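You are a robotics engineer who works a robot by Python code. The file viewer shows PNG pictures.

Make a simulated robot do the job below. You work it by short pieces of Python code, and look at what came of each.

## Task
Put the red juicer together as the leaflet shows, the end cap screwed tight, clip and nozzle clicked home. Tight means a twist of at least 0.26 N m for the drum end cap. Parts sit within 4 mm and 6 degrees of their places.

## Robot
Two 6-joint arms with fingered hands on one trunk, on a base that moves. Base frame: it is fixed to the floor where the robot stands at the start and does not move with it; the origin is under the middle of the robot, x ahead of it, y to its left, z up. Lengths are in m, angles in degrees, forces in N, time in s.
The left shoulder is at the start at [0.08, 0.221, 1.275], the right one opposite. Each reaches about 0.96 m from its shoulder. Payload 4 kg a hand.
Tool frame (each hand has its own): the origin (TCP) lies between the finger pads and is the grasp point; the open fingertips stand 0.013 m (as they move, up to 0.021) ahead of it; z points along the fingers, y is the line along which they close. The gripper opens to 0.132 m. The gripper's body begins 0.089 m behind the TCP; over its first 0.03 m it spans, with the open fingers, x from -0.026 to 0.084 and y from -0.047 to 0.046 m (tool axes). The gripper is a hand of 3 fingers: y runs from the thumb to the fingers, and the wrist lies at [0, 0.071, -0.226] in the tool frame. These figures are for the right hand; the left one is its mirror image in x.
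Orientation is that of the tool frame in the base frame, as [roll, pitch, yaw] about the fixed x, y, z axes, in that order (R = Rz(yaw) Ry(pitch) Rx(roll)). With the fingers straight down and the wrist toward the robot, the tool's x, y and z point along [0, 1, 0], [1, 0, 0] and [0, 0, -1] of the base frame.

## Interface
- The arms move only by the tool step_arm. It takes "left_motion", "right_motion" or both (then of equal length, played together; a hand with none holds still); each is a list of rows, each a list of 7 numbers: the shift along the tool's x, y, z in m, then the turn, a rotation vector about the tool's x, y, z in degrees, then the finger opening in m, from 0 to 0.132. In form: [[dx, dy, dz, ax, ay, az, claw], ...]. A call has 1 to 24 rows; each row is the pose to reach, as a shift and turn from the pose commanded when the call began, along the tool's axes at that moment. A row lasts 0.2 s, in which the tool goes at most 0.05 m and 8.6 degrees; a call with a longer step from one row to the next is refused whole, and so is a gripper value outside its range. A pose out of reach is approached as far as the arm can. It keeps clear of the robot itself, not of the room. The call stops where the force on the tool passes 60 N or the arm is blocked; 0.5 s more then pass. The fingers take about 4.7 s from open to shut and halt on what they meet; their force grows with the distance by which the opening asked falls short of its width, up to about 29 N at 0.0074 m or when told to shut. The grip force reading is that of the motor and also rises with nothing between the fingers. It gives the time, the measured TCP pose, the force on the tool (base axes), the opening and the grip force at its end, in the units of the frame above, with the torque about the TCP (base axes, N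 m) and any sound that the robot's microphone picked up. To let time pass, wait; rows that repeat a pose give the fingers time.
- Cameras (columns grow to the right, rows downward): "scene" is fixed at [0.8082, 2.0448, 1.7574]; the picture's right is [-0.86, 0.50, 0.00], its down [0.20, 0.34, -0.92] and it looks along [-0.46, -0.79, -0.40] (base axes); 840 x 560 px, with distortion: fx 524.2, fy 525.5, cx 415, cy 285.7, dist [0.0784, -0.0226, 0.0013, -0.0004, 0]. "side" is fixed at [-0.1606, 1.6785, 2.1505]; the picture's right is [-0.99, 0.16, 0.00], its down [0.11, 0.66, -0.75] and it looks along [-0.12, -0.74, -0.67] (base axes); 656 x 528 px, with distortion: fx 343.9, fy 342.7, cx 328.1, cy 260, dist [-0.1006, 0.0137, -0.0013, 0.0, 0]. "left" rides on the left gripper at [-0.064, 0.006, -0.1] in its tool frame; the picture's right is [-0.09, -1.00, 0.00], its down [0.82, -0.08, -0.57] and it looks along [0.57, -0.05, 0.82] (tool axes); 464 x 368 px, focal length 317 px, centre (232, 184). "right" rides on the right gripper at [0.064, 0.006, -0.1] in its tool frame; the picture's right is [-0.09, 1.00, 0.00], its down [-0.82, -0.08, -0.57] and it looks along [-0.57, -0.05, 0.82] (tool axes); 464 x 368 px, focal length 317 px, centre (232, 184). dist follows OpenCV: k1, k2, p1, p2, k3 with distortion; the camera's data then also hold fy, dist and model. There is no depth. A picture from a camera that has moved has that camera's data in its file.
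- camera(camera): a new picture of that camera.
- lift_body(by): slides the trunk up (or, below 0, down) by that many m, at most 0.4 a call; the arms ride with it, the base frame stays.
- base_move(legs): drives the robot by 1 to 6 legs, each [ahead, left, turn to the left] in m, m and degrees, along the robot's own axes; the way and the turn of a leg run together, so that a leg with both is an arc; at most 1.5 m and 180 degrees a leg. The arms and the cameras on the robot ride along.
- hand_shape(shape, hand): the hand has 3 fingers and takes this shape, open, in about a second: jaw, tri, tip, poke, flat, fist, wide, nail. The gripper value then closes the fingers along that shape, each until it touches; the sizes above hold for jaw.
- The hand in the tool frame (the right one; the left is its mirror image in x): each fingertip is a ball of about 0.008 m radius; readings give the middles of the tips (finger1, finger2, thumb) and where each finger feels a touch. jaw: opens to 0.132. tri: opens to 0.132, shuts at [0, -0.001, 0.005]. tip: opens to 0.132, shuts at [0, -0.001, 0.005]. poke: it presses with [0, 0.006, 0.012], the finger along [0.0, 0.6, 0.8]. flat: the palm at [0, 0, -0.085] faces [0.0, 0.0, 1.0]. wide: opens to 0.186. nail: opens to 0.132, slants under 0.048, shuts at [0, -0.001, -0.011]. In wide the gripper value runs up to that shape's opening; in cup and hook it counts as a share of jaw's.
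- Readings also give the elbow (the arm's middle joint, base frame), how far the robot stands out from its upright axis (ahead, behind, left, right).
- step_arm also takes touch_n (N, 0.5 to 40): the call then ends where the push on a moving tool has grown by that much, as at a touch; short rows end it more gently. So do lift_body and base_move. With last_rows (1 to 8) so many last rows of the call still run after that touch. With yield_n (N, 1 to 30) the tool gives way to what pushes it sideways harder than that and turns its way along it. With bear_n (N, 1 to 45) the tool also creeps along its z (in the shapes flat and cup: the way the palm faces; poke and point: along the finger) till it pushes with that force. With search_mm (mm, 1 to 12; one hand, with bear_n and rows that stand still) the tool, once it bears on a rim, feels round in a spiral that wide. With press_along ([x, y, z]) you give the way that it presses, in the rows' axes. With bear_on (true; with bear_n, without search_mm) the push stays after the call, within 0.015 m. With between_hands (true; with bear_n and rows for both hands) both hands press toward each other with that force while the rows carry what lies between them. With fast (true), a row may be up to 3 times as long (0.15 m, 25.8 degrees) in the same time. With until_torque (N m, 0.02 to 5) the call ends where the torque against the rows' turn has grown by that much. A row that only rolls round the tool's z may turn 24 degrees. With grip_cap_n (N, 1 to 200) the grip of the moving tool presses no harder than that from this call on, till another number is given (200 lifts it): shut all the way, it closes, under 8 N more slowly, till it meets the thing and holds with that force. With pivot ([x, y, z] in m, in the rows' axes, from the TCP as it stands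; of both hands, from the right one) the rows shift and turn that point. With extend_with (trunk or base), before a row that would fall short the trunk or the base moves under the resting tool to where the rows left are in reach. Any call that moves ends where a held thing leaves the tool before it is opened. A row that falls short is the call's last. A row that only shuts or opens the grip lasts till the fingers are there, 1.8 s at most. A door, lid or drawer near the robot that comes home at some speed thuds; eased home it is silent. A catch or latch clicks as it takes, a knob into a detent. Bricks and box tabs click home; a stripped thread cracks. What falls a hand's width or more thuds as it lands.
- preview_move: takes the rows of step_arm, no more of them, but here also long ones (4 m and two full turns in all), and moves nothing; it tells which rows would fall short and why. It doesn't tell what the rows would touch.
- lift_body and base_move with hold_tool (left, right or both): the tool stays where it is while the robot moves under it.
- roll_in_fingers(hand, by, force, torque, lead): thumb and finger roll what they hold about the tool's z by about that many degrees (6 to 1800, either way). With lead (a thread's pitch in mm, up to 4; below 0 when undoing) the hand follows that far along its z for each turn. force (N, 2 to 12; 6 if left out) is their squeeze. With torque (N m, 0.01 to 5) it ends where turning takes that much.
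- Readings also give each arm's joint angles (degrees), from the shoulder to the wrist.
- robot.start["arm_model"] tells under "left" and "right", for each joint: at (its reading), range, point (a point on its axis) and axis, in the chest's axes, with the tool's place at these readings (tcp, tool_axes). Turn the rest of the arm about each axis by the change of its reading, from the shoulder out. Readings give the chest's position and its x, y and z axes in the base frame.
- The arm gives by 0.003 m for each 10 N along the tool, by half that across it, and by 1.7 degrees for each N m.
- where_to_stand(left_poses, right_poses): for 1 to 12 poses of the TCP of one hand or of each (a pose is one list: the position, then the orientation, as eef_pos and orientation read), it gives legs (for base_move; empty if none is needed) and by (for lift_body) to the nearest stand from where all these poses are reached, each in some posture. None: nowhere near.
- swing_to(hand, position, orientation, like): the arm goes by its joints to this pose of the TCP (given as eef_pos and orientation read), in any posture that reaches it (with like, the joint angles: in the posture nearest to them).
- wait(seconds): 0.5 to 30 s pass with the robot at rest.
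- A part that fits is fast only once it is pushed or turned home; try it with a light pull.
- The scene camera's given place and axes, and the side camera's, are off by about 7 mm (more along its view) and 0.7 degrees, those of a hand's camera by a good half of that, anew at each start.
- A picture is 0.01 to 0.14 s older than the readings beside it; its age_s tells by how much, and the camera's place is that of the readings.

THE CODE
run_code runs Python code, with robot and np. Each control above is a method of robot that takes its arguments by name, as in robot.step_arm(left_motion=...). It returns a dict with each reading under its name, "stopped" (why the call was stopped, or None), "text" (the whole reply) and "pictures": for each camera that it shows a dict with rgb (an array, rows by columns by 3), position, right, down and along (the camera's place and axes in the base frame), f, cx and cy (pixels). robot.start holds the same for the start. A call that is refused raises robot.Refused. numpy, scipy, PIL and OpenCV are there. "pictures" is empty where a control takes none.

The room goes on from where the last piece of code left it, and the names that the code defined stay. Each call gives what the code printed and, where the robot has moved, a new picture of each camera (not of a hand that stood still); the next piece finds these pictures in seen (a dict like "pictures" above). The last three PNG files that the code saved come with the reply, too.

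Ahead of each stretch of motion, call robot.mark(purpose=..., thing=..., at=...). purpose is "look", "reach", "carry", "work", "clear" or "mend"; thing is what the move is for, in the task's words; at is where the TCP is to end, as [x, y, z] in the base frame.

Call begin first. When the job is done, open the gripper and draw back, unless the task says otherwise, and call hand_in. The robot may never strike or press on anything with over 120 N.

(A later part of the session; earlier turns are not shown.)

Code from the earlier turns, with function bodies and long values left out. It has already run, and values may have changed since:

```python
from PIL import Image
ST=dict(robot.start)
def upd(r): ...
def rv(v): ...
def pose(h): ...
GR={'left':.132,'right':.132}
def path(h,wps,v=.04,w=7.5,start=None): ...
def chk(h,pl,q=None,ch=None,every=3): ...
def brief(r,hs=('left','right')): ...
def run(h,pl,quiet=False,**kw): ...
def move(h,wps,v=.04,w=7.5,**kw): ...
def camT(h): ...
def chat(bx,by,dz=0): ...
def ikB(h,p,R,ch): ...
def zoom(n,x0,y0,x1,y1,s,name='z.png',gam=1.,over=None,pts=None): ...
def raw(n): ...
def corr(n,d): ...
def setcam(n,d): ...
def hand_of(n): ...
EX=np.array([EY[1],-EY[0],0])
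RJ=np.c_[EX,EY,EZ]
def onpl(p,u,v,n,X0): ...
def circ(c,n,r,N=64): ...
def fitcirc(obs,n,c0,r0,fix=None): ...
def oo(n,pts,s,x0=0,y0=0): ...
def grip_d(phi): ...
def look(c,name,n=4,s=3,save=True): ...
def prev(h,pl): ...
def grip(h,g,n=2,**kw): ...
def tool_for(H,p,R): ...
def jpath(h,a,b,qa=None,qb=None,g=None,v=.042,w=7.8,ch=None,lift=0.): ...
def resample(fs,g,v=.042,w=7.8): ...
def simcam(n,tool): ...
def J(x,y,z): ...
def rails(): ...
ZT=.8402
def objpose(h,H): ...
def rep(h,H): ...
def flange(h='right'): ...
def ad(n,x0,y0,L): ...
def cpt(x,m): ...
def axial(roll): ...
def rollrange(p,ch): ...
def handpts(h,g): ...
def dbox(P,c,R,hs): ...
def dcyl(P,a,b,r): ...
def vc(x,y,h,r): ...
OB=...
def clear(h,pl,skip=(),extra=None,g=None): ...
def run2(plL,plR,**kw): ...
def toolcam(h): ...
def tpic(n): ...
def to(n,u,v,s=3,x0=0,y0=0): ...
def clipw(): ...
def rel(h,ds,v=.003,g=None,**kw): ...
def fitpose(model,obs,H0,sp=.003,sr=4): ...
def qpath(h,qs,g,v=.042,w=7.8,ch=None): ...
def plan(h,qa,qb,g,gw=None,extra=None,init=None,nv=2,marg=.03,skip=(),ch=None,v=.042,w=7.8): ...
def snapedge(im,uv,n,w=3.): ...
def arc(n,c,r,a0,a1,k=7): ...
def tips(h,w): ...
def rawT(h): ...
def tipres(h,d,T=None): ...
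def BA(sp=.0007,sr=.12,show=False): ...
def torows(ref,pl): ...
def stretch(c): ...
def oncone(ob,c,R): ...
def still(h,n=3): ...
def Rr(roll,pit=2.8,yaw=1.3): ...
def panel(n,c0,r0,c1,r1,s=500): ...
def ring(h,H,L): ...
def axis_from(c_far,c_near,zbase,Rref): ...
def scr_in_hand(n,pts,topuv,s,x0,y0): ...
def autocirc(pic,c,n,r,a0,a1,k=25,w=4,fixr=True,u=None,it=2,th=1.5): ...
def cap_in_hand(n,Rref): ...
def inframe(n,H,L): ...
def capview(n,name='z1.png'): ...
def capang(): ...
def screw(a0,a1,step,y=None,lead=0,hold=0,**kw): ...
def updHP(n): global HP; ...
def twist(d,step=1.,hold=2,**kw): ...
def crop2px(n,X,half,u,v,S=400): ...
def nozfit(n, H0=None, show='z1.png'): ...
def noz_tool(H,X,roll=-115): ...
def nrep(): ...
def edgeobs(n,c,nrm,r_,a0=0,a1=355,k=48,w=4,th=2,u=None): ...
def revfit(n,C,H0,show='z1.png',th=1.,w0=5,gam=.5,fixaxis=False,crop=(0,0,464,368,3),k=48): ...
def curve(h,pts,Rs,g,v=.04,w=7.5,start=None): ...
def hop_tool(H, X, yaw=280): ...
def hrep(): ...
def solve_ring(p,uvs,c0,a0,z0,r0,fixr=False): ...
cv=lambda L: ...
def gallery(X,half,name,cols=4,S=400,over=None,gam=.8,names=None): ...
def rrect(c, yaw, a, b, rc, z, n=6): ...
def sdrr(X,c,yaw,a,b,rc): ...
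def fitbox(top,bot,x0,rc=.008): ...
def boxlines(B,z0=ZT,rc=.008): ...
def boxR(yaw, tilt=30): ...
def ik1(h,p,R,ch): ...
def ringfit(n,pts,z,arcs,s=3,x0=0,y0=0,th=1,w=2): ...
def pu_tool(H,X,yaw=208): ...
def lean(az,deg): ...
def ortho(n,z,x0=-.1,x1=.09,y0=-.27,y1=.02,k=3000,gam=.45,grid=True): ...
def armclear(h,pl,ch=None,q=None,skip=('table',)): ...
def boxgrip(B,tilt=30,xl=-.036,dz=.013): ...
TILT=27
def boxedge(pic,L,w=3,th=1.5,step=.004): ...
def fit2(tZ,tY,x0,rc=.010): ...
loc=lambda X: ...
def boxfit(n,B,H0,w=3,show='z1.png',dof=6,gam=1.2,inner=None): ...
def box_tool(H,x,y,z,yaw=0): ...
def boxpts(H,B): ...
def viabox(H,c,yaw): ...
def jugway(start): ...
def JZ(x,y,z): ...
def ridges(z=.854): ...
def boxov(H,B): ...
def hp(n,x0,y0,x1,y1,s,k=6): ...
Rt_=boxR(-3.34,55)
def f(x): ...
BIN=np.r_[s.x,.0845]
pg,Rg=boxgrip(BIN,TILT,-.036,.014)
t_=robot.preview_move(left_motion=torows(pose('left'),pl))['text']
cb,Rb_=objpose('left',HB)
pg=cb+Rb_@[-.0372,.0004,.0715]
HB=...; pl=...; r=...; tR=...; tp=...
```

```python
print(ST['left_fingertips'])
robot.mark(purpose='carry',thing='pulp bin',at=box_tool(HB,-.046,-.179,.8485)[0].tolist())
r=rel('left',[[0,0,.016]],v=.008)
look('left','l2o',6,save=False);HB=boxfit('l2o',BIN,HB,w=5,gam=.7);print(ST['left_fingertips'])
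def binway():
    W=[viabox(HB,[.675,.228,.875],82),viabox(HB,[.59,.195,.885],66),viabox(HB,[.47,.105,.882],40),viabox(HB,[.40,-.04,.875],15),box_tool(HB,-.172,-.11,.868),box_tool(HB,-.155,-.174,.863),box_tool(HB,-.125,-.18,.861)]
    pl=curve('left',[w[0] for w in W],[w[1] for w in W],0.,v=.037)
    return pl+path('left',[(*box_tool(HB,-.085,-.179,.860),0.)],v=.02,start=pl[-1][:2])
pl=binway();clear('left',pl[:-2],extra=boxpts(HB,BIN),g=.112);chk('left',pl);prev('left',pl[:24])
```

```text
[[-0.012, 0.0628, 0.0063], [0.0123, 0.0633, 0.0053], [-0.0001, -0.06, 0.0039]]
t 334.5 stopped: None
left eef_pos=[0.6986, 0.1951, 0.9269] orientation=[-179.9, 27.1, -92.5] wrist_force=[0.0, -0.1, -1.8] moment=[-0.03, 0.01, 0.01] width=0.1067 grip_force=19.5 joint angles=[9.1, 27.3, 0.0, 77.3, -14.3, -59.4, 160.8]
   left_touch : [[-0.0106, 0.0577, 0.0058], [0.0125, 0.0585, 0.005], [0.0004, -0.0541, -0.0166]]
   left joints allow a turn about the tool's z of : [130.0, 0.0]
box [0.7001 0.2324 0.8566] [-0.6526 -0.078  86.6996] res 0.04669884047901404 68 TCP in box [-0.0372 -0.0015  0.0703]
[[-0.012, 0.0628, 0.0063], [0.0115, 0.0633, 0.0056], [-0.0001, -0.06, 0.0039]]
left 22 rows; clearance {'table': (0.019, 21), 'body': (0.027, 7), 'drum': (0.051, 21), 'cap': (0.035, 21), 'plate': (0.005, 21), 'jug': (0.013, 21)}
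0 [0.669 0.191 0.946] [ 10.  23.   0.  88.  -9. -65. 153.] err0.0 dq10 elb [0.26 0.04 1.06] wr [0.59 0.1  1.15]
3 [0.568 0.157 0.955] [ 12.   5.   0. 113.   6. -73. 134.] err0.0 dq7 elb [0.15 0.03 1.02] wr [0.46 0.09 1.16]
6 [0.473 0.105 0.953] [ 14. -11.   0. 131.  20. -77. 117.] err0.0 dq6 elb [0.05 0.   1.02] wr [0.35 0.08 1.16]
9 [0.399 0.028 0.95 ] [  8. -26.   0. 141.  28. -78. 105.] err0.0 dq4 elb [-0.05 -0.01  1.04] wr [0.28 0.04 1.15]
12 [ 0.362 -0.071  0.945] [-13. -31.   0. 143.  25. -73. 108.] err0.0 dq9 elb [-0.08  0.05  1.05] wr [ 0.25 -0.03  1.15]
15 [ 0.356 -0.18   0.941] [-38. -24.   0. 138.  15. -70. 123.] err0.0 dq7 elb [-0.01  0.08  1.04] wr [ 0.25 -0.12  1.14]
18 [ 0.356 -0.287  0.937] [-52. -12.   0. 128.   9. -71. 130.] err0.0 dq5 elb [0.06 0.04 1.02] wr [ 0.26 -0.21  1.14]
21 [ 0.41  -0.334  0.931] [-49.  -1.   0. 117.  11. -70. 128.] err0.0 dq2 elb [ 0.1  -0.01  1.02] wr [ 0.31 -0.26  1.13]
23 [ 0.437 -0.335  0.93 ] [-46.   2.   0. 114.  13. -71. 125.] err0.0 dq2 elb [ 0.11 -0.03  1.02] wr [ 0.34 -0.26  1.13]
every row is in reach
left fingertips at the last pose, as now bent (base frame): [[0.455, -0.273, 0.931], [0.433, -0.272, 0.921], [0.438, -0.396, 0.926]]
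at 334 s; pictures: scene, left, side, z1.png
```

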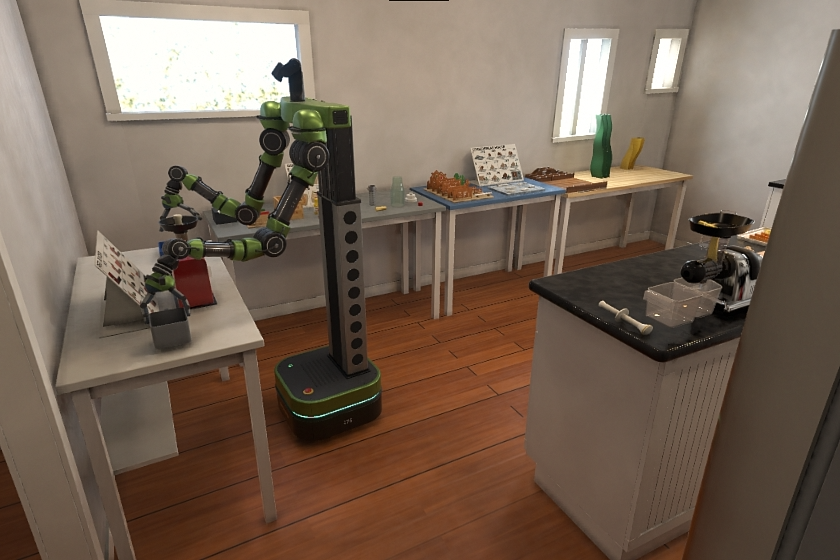

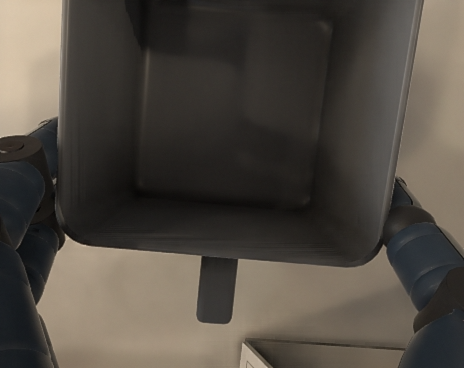

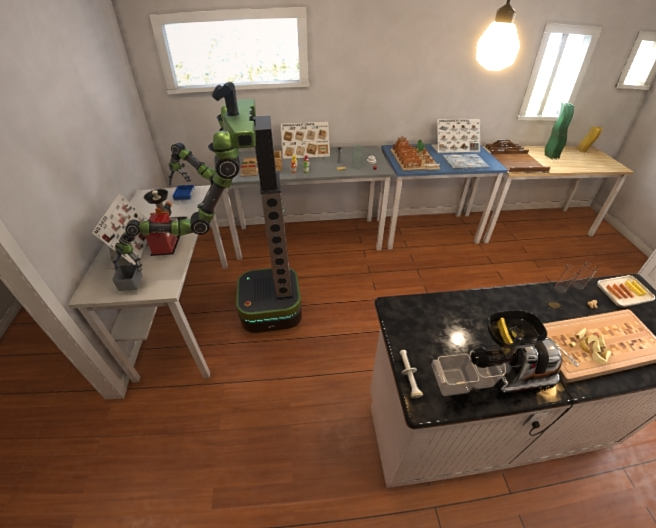

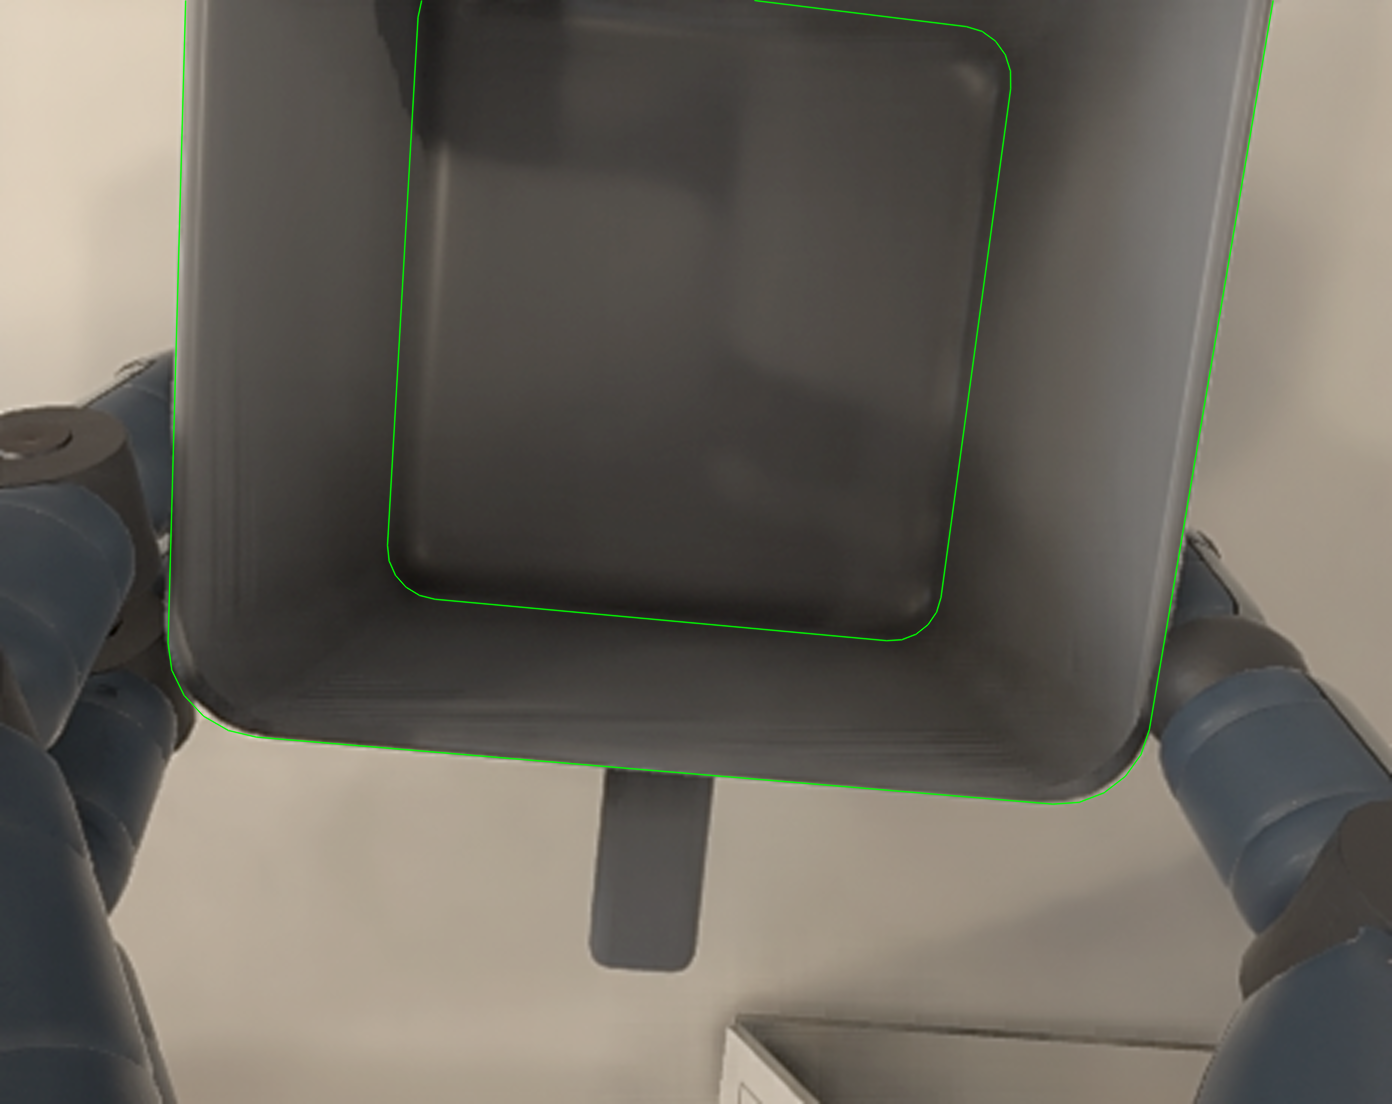

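```python
r=run('left',pl)
look('left','l2p',6,save=False);look('right','r2y',save=False);boxfit('l2p',BIN,HB,w=3,show=None);rep('left',HB)
zoom('l2p',0,0,464,368,3,'z1.png',.6,over=ridges()+boxov(HB,BIN)[:2]+[rrect(JZ(.0005,-.067,.8485),RJ,.0595,.046,.01,.0845)])
zoom('r2y',170,10,464,290,4,'z2.png',.6,over=ridges()+boxov(HB,BIN));
```

```text
t 339.9 stopped: None
left eef_pos=[0.4387, -0.3349, 0.9315] orientation=[179.4, 26.8, 177.3] wrist_force=[0.6, 0.0, -0.6] moment=[-0.02, -0.01, 0.02] width=0.1067 grip_force=20.0 joint angles=[-46.5, 1.6, 0.0, 113.8, 13.2, -70.7, 124.8]
   left_touch : [[-0.0112, 0.0588, 0.0064], [0.0125, 0.0577, 0.0049], [0.0004, -0.0542, -0.0172]]
   left joints allow a turn about the tool's z of : [70.0, -30.0]
box [ 0.4755 -0.3351  0.8612] [ 0.4586  0.3134 -3.0295] res 0.0934843404689651 67 TCP in box [-0.0372 -0.0012  0.0701]
obj in J [-0.0833 -0.179  -0.1348] rot [-0.0323  0.2289  0.1572] F [ 0.599  0.035 -0.6  ] M [-0.0194 -0.0111  0.02  ]
at 340 s; pictures: scene, left, side, z1.png, z2.png
```

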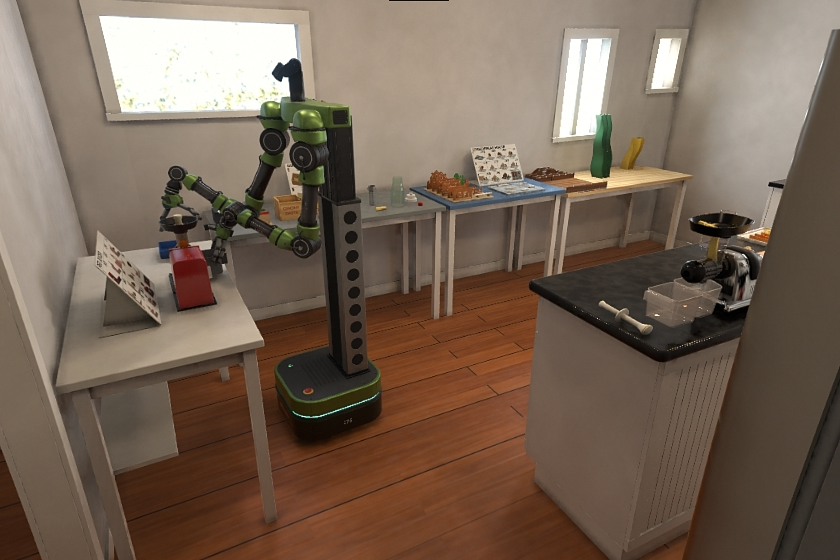

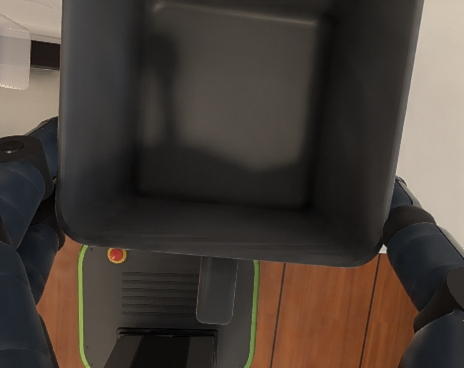

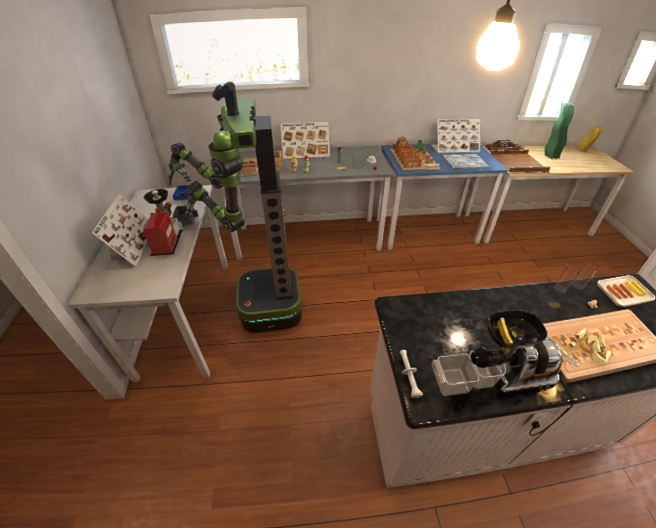

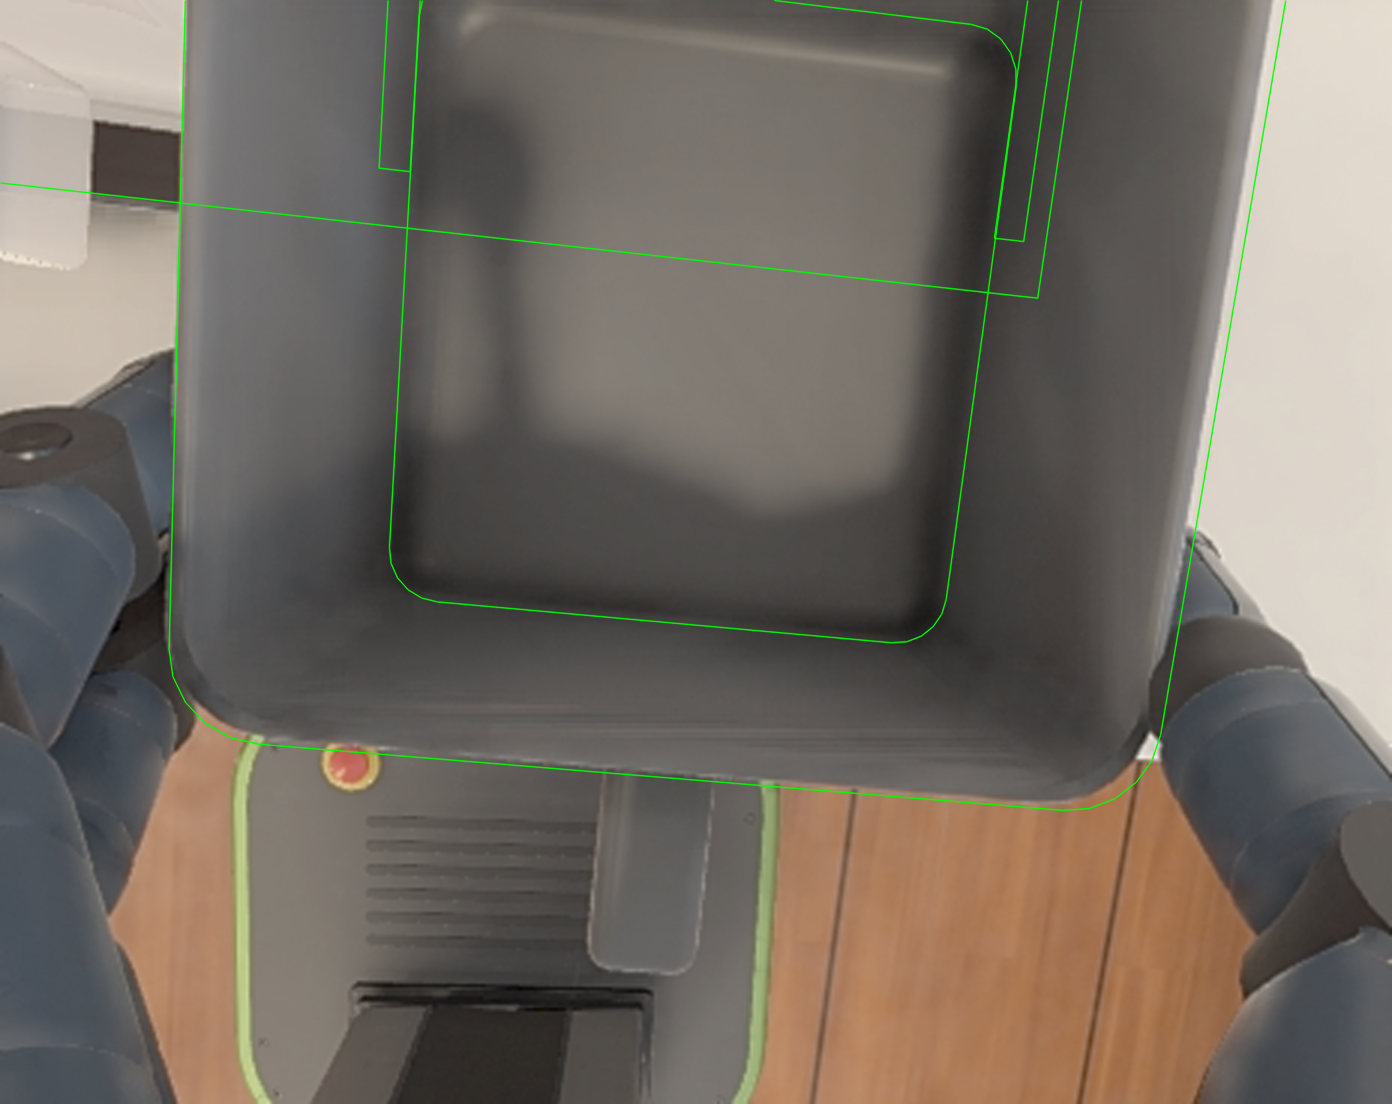

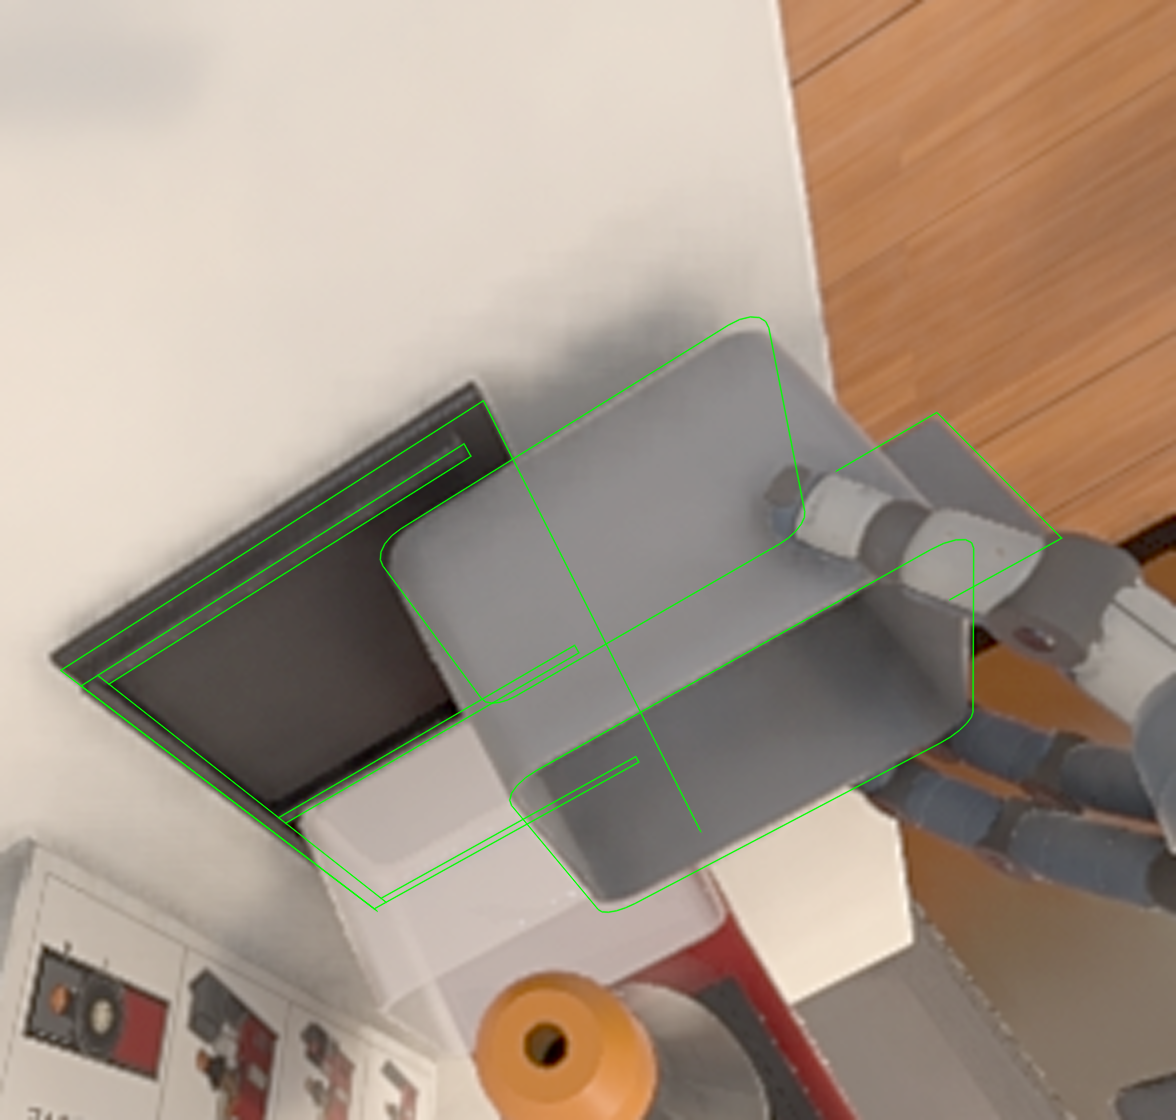

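```python
pl=path('left',[(*box_tool(HB,-.047,-.1785,.858),0.,.0125),(*box_tool(HB,-.047,-.1785,.844),0.,.002)]);clear('left',pl,g=.112);clear('left',pl[-3:],g=.124)
r=run('left',pl,touch_n=2.5);rep('left',HB)
look('left','l2q',6,save=False);look('right','r2z',save=False);boxfit('l2q',BIN,HB,w=3,show=None)
zoom('l2q',0,0,464,368,2,'z1.png',.6,over=ridges()+[rrect(JZ(.0005,-.067,.8485),RJ,.0595,.046,.01,.0845)])
a=zoom('r2z',170,50,420,290,4,None,.6,over=boxov(HB,BIN));b=ortho('r2z',.854,x0=-.13,y0=-.29,y1=.03)[:960];Image.fromarray(np.hstack([a,b])).save('z2.png')
```

```text
left 10 rows; clearance {'table': (0.056, 9), 'drum': (0.05, 2), 'cap': (0.044, 9), 'plate': (0.047, 9), 'jug': (0.007, 9)}
left 3 rows; clearance {'table': (0.056, 2), 'drum': (0.054, 0), 'cap': (0.044, 2), 'plate': (0.047, 2), 'jug': (0.005, 2)}
t 343.3 stopped: stopped in row 10 (left hand): the force on the tool changed by as much as was asked; the commanded pose now lies on the row's line, as far along as the tool got
left eef_pos=[0.4735, -0.3391, 0.9176] orientation=[179.3, 27.2, 177.3] wrist_force=[0.6, -0.6, -0.1] moment=[0.08, 0.04, 0.01] width=0.1065 grip_force=20.3 joint angles=[-43.3, 4.8, 0.0, 107.7, 15.6, -68.4, 120.9]
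   left_touch : [[-0.0108, 0.0583, 0.0067], [0.0123, 0.0576, 0.0052], [0.0001, -0.054, -0.0179]]
   left joints allow a turn about the tool's z of : [70.0, -40.0]
   stopped in row 10 (left hand) : the force on the tool changed by as much as was asked; the commanded pose now lies on the row's line, as far along as the tool got
obj in J [-0.0478 -0.181  -0.1484] rot [ 0.0606 -0.1702  0.2026] F [ 0.6339 -0.564  -0.1   ] M [0.0775 0.0446 0.01  ]
box [ 0.511  -0.3395  0.8479] [ 0.301  -0.1736 -3.1755] res 0.059281066249422185 67 TCP in box [-0.0373 -0.0013  0.0698]
at 343 s; pictures: scene, left, side, z1.png, z2.png
```

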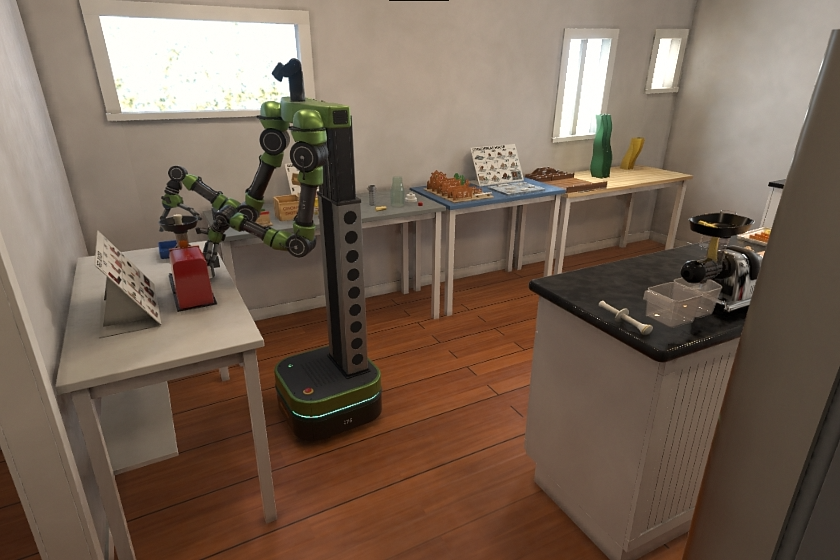

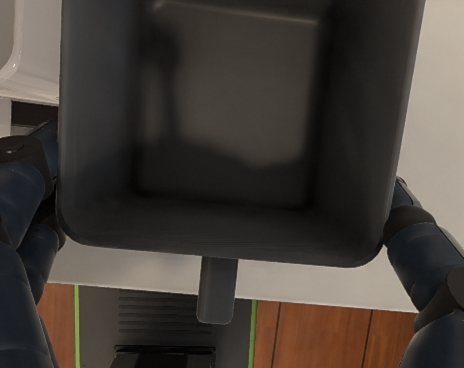

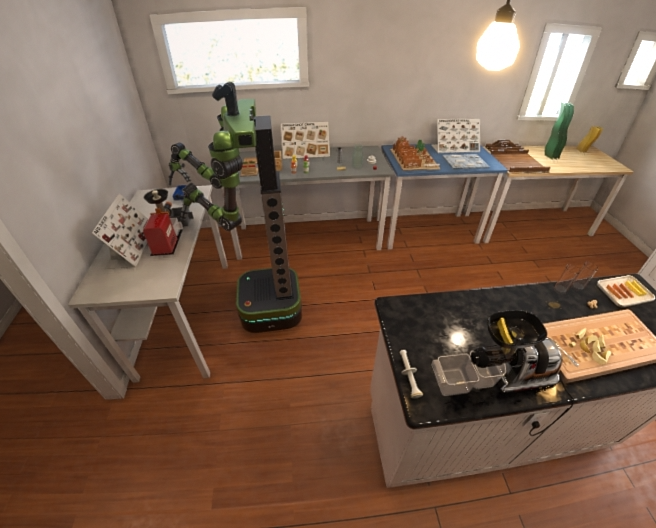

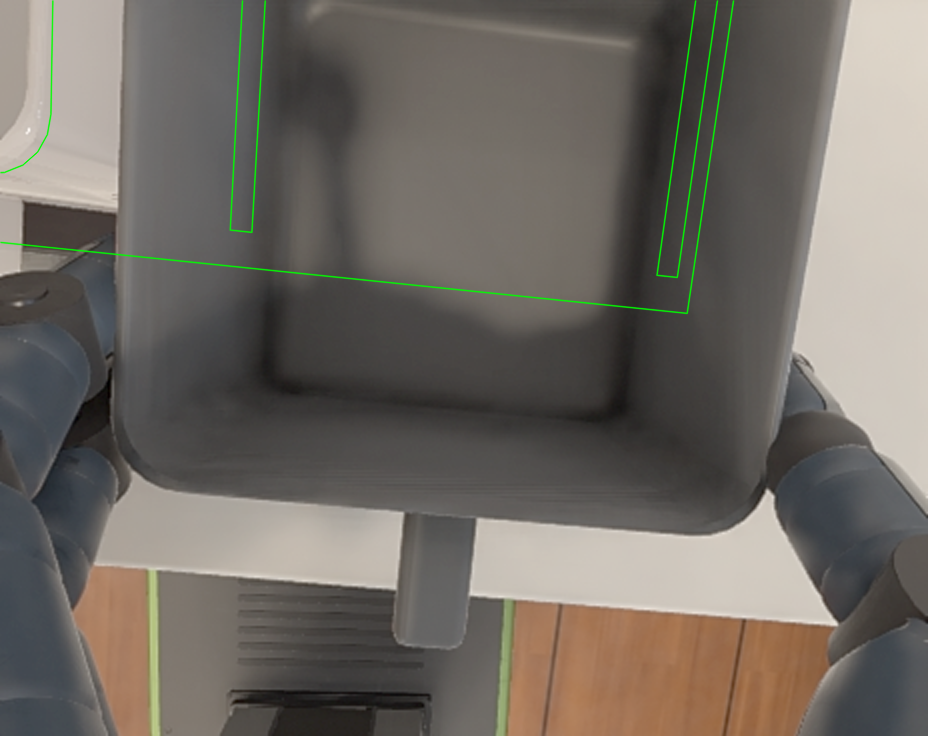

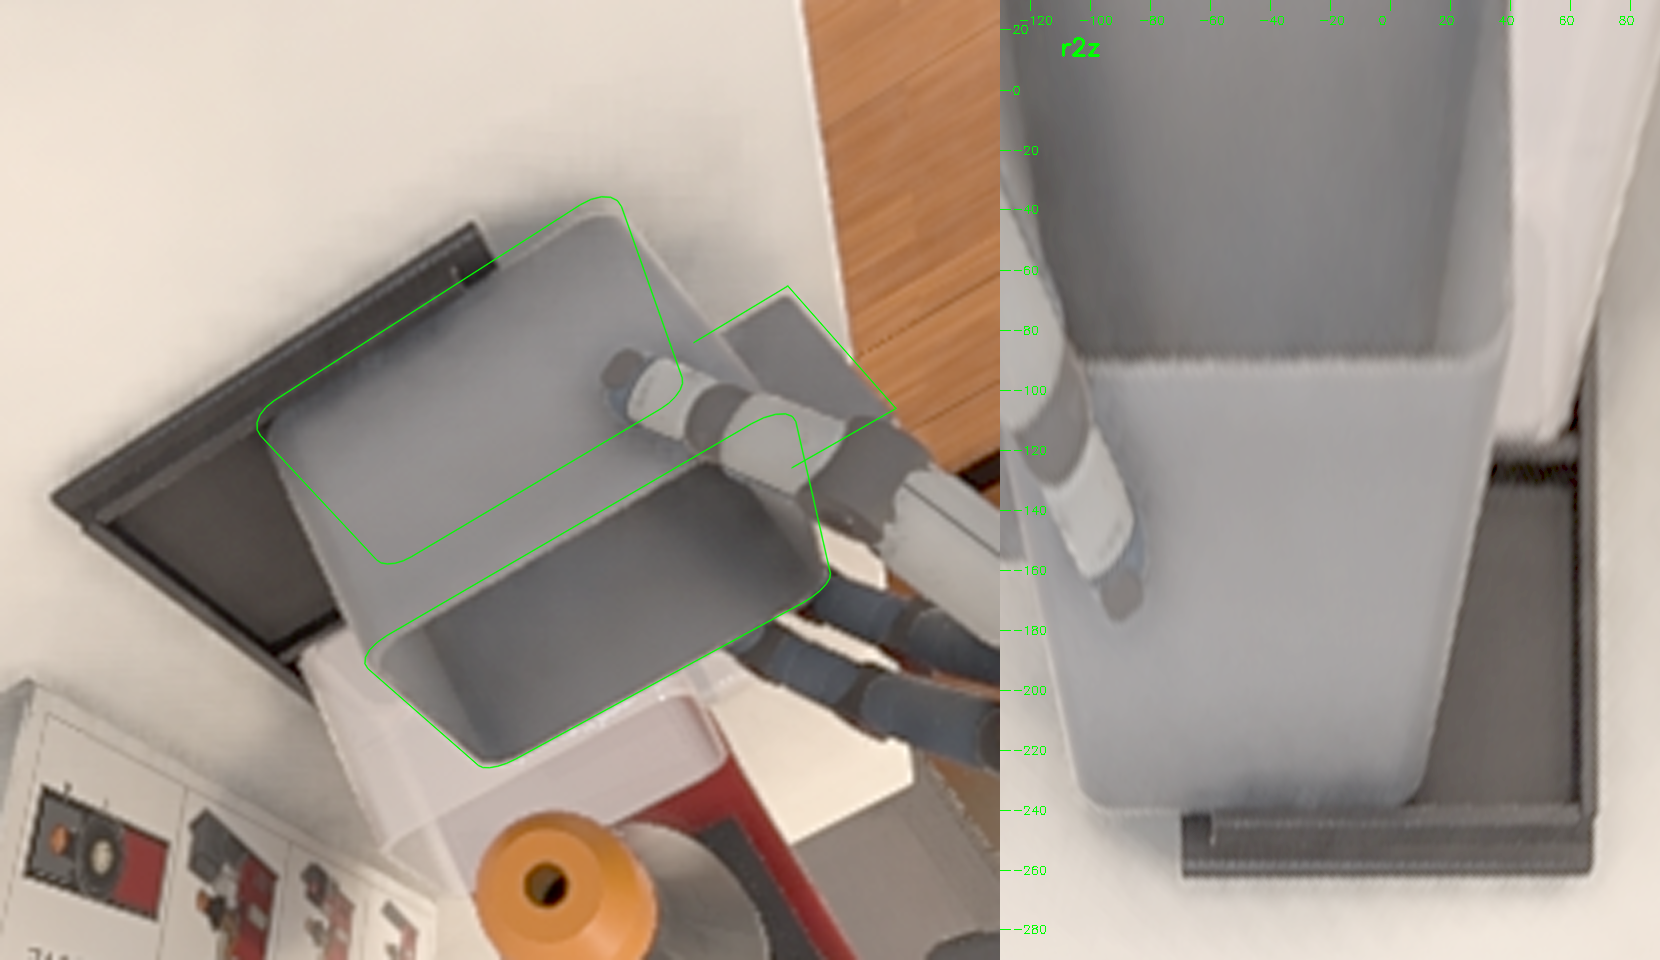

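```python
cb,_=objpose('left',HB);cb[2]=.8485
pt=cb+RJ@[-.0772,0,.0525]-Rt_@[0,-.0004,.0045]
robot.mark(purpose='reach',thing='pulp bin handle',at=pt.tolist())
grip('left',.124,1)
pl=path('left',[(pt-.002*EX,Rt_,.124)],v=.012,w=6);pl+=[(pt-.001*EX,Rt_,.04)]*2;clear('left',pl)
r=run('left',pl);look('right','r3a',save=False);look('left','l2r',4,save=False)
tp,tR=pose('left');HB=(tR.T@(cb-tp),tR.T@RJ)
def tabov(c,R): return [c+np.array([[-.0595,-.007,.0775],[-.0895,-.007,.0775],[-.0895,.007,.0775],[-.0595,.007,.0775]])@R.T,c+np.array([[-.0895,-.007,.0775],[-.0895,-.007,.026],[-.0895,.007,.026],[-.0895,.007,.0775]])@R.T]
zoom(tpic('l2r'),0,0,464,300,3,'z1.png',.6,over=[rrect(*HB,.0595,.056,.01,z) for z in(.003,.0845)]+tabov(*HB));print('TCP in box',-HB[1].T@HB[0])
a=zoom('r3a',170,50,420,290,4,None,.6,over=boxov(HB,BIN));b=ortho('r3a',.854,x0=-.13,y0=-.29,y1=.03)[:960];Image.fromarray(np.hstack([a,b])).save('z2.png')
```

```text
t 344.6 stopped: None
left eef_pos=[0.4737, -0.3377, 0.9179] orientation=[179.5, 27.1, 177.4] wrist_force=[0.2, 0.6, -0.7] moment=[0.01, -0.02, 0.0] width=0.1235 grip_force=0.0 joint angles=[-43.2, 4.7, 0.0, 107.9, 15.8, -68.4, 120.8]
   left_mean force : [-0.03, -0.01, 0.29]
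   right_mean force : [-0.03, 0.05, -0.12]
   left joints allow a turn about the tool's z of : [70.0, -40.0]
[[-0.0112, 0.0697, 0.0065], [0.012, 0.0702, 0.0044], [-0.0001, -0.071, 0.0043]]
left 7 rows; clearance {'table': (0.042, 6), 'plate': (0.051, 0), 'jug': (0.015, 0)}
t 346.6 stopped: None
left eef_pos=[0.4302, -0.3331, 0.9031] orientation=[179.9, 55.2, 176.5] wrist_force=[0.6, -0.2, -0.3] moment=[0.02, 0.01, 0.0] width=0.0624 grip_force=0.0 joint angles=[-57.6, -11.0, 0.0, 109.4, -13.7, -35.3, 129.0]
   left joints allow a turn about the tool's z of : [330.0, -10.0]
TCP in box [-0.081   0.0018  0.0546]
at 347 s; pictures: scene, left, side, z1.png, z2.png
```

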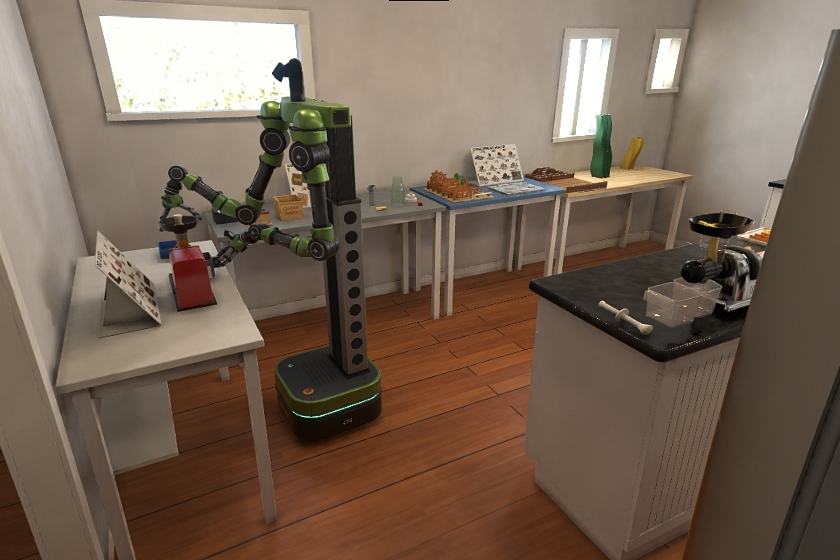

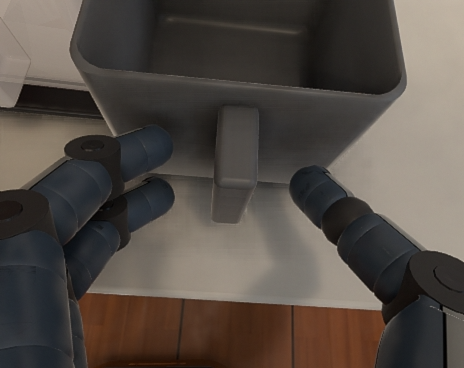

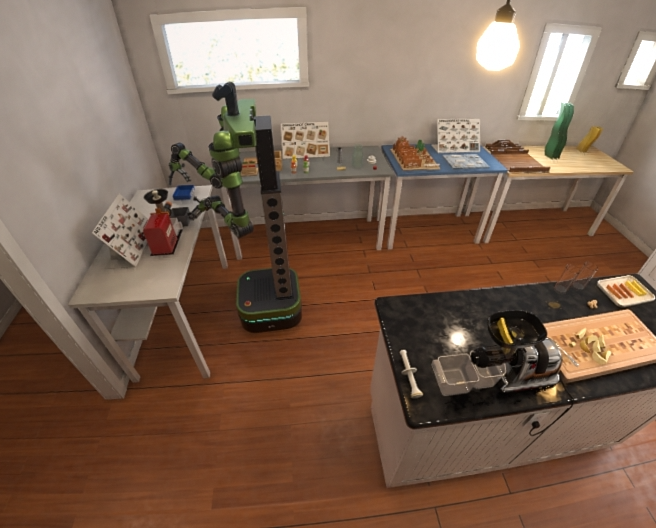

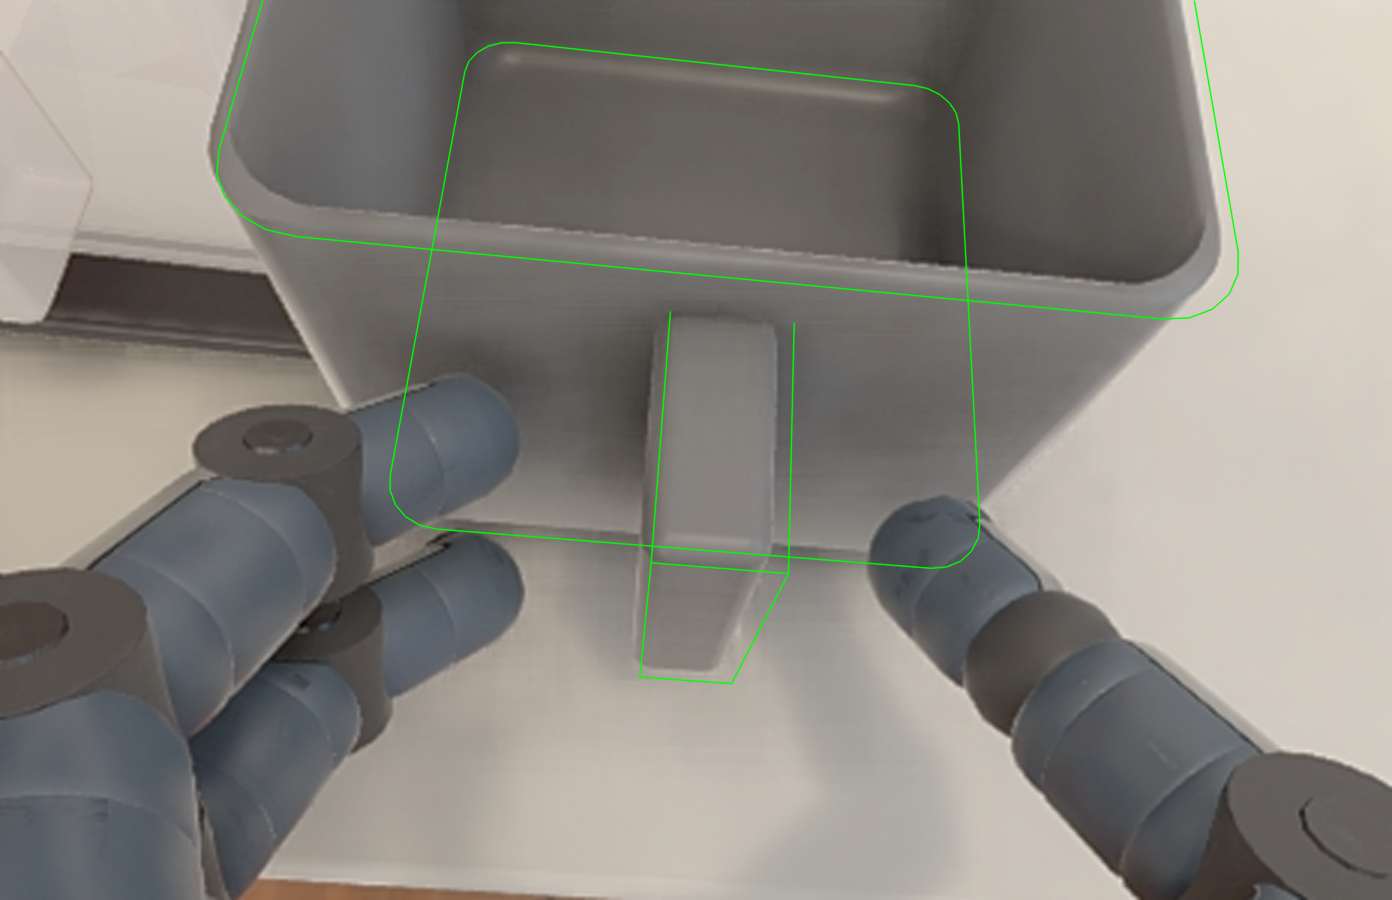

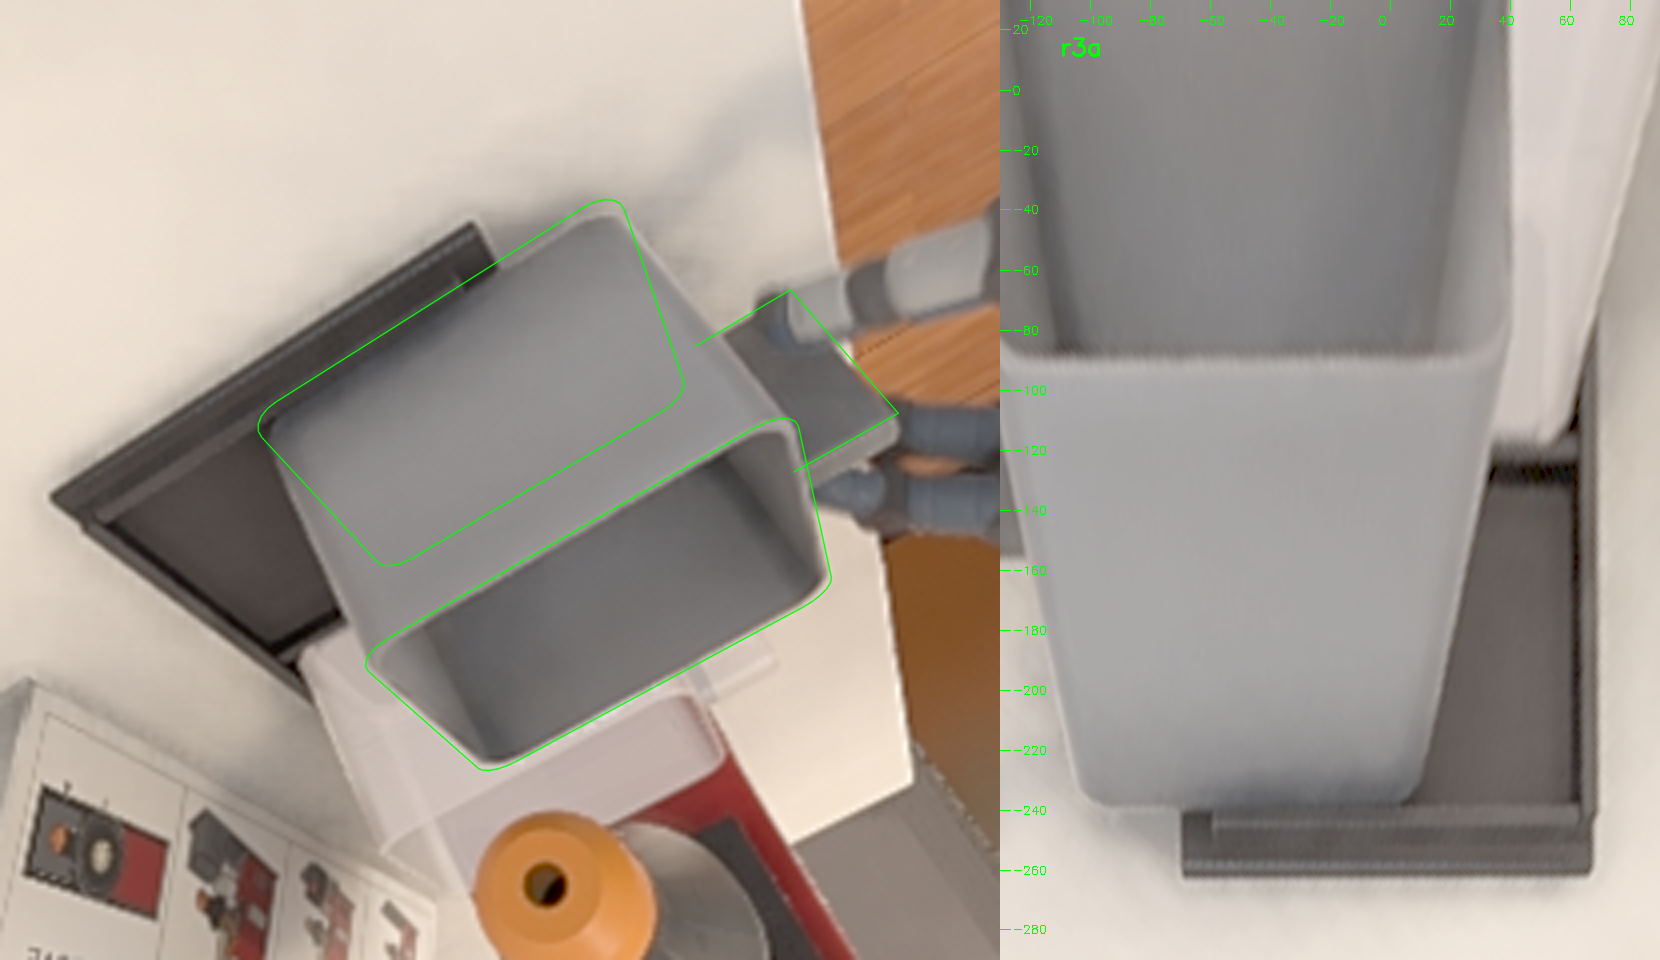

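```python
r=grip('left',0.,3,grip_cap_n=14)
tp,tR=pose('left');HB=(HB[0]+HB[1]@[.001,.0015,0],HB[1])
robot.mark(purpose='work',thing='pulp bin',at=(tp+RJ@[.0475,0,0]).tolist())
r=rel('left',[[.012,.0005,.0004],[.040,.0007,.0005]],v=.005,touch_n=4) if False else move('left',[(tp+RJ@[.04,.0007,.0005],tR,0.,.005),(tp+RJ@[.0475,.0007,.0005],tR,0.,.0025)],touch_n=4)
look('left','l2s',6,save=False);look('right','r3b',save=False);rep('left',HB)
zoom('l2s',0,0,464,300,3,'z1.png',.6,over=ridges()+[rrect(JZ(0,y,.8485),RJ,.0595,b,.01,.0845) for y,b in[(-.0668,.046),(-.179,.056)]])
a=zoom('r3b',170,50,420,290,4,None,.6,over=[rrect(JZ(0,-.179,.8485),RJ,.0595,.056,.01,.0845)]);b=ortho('r3b',.854,x0=-.13,y0=-.29,y1=.03)[:960];Image.fromarray(np.hstack([a,b])).save('z2.png')
```

```text
t 349.4 stopped: None
left eef_pos=[0.4304, -0.333, 0.9029] orientation=[180.0, 55.3, 176.7] wrist_force=[0.0, -0.3, -0.5] moment=[0.03, 0.02, 0.01] width=0.0118 grip_force=14.1 joint angles=[-57.6, -11.0, 0.0, 109.4, -13.7, -35.3, 129.1]
   left_mean force : [-0.18, 0.07, 0.11]
   left_touch : [[-0.011, 0.007, 0.0053], [0.0119, 0.0068, 0.005], [-0.0004, -0.0063, 0.0027]]
   right_mean force : [-0.1, 0.06, 0.0]
   left joints allow a turn about the tool's z of : [330.0, -10.0]
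[[-0.0123, 0.0129, 0.0049], [0.0122, 0.0133, 0.0046], [-0.0005, -0.0133, 0.0033]]
t 352.2 stopped: None
left eef_pos=[0.4765, -0.337, 0.9044] orientation=[180.0, 55.2, 176.7] wrist_force=[0.0, 0.3, -0.5] moment=[0.01, -0.01, 0.03] width=0.0119 grip_force=14.4 joint angles=[-51.0, -6.3, 0.0, 105.2, -3.5, -34.8, 117.7]
   left_touch : [[-0.0112, 0.0072, 0.0048], [0.012, 0.0072, 0.0037], [0.0001, -0.0066, 0.003]]
   left joints allow a turn about the tool's z of : [320.0, -20.0]
obj in J [-0.0004 -0.1806 -0.146 ] rot [-0.0571  0.0001  0.1179] F [-0.0175  0.2995 -0.5   ] M [ 0.0106 -0.0094  0.03  ]
at 352 s; pictures: scene, left, side, z1.png, z2.png
```

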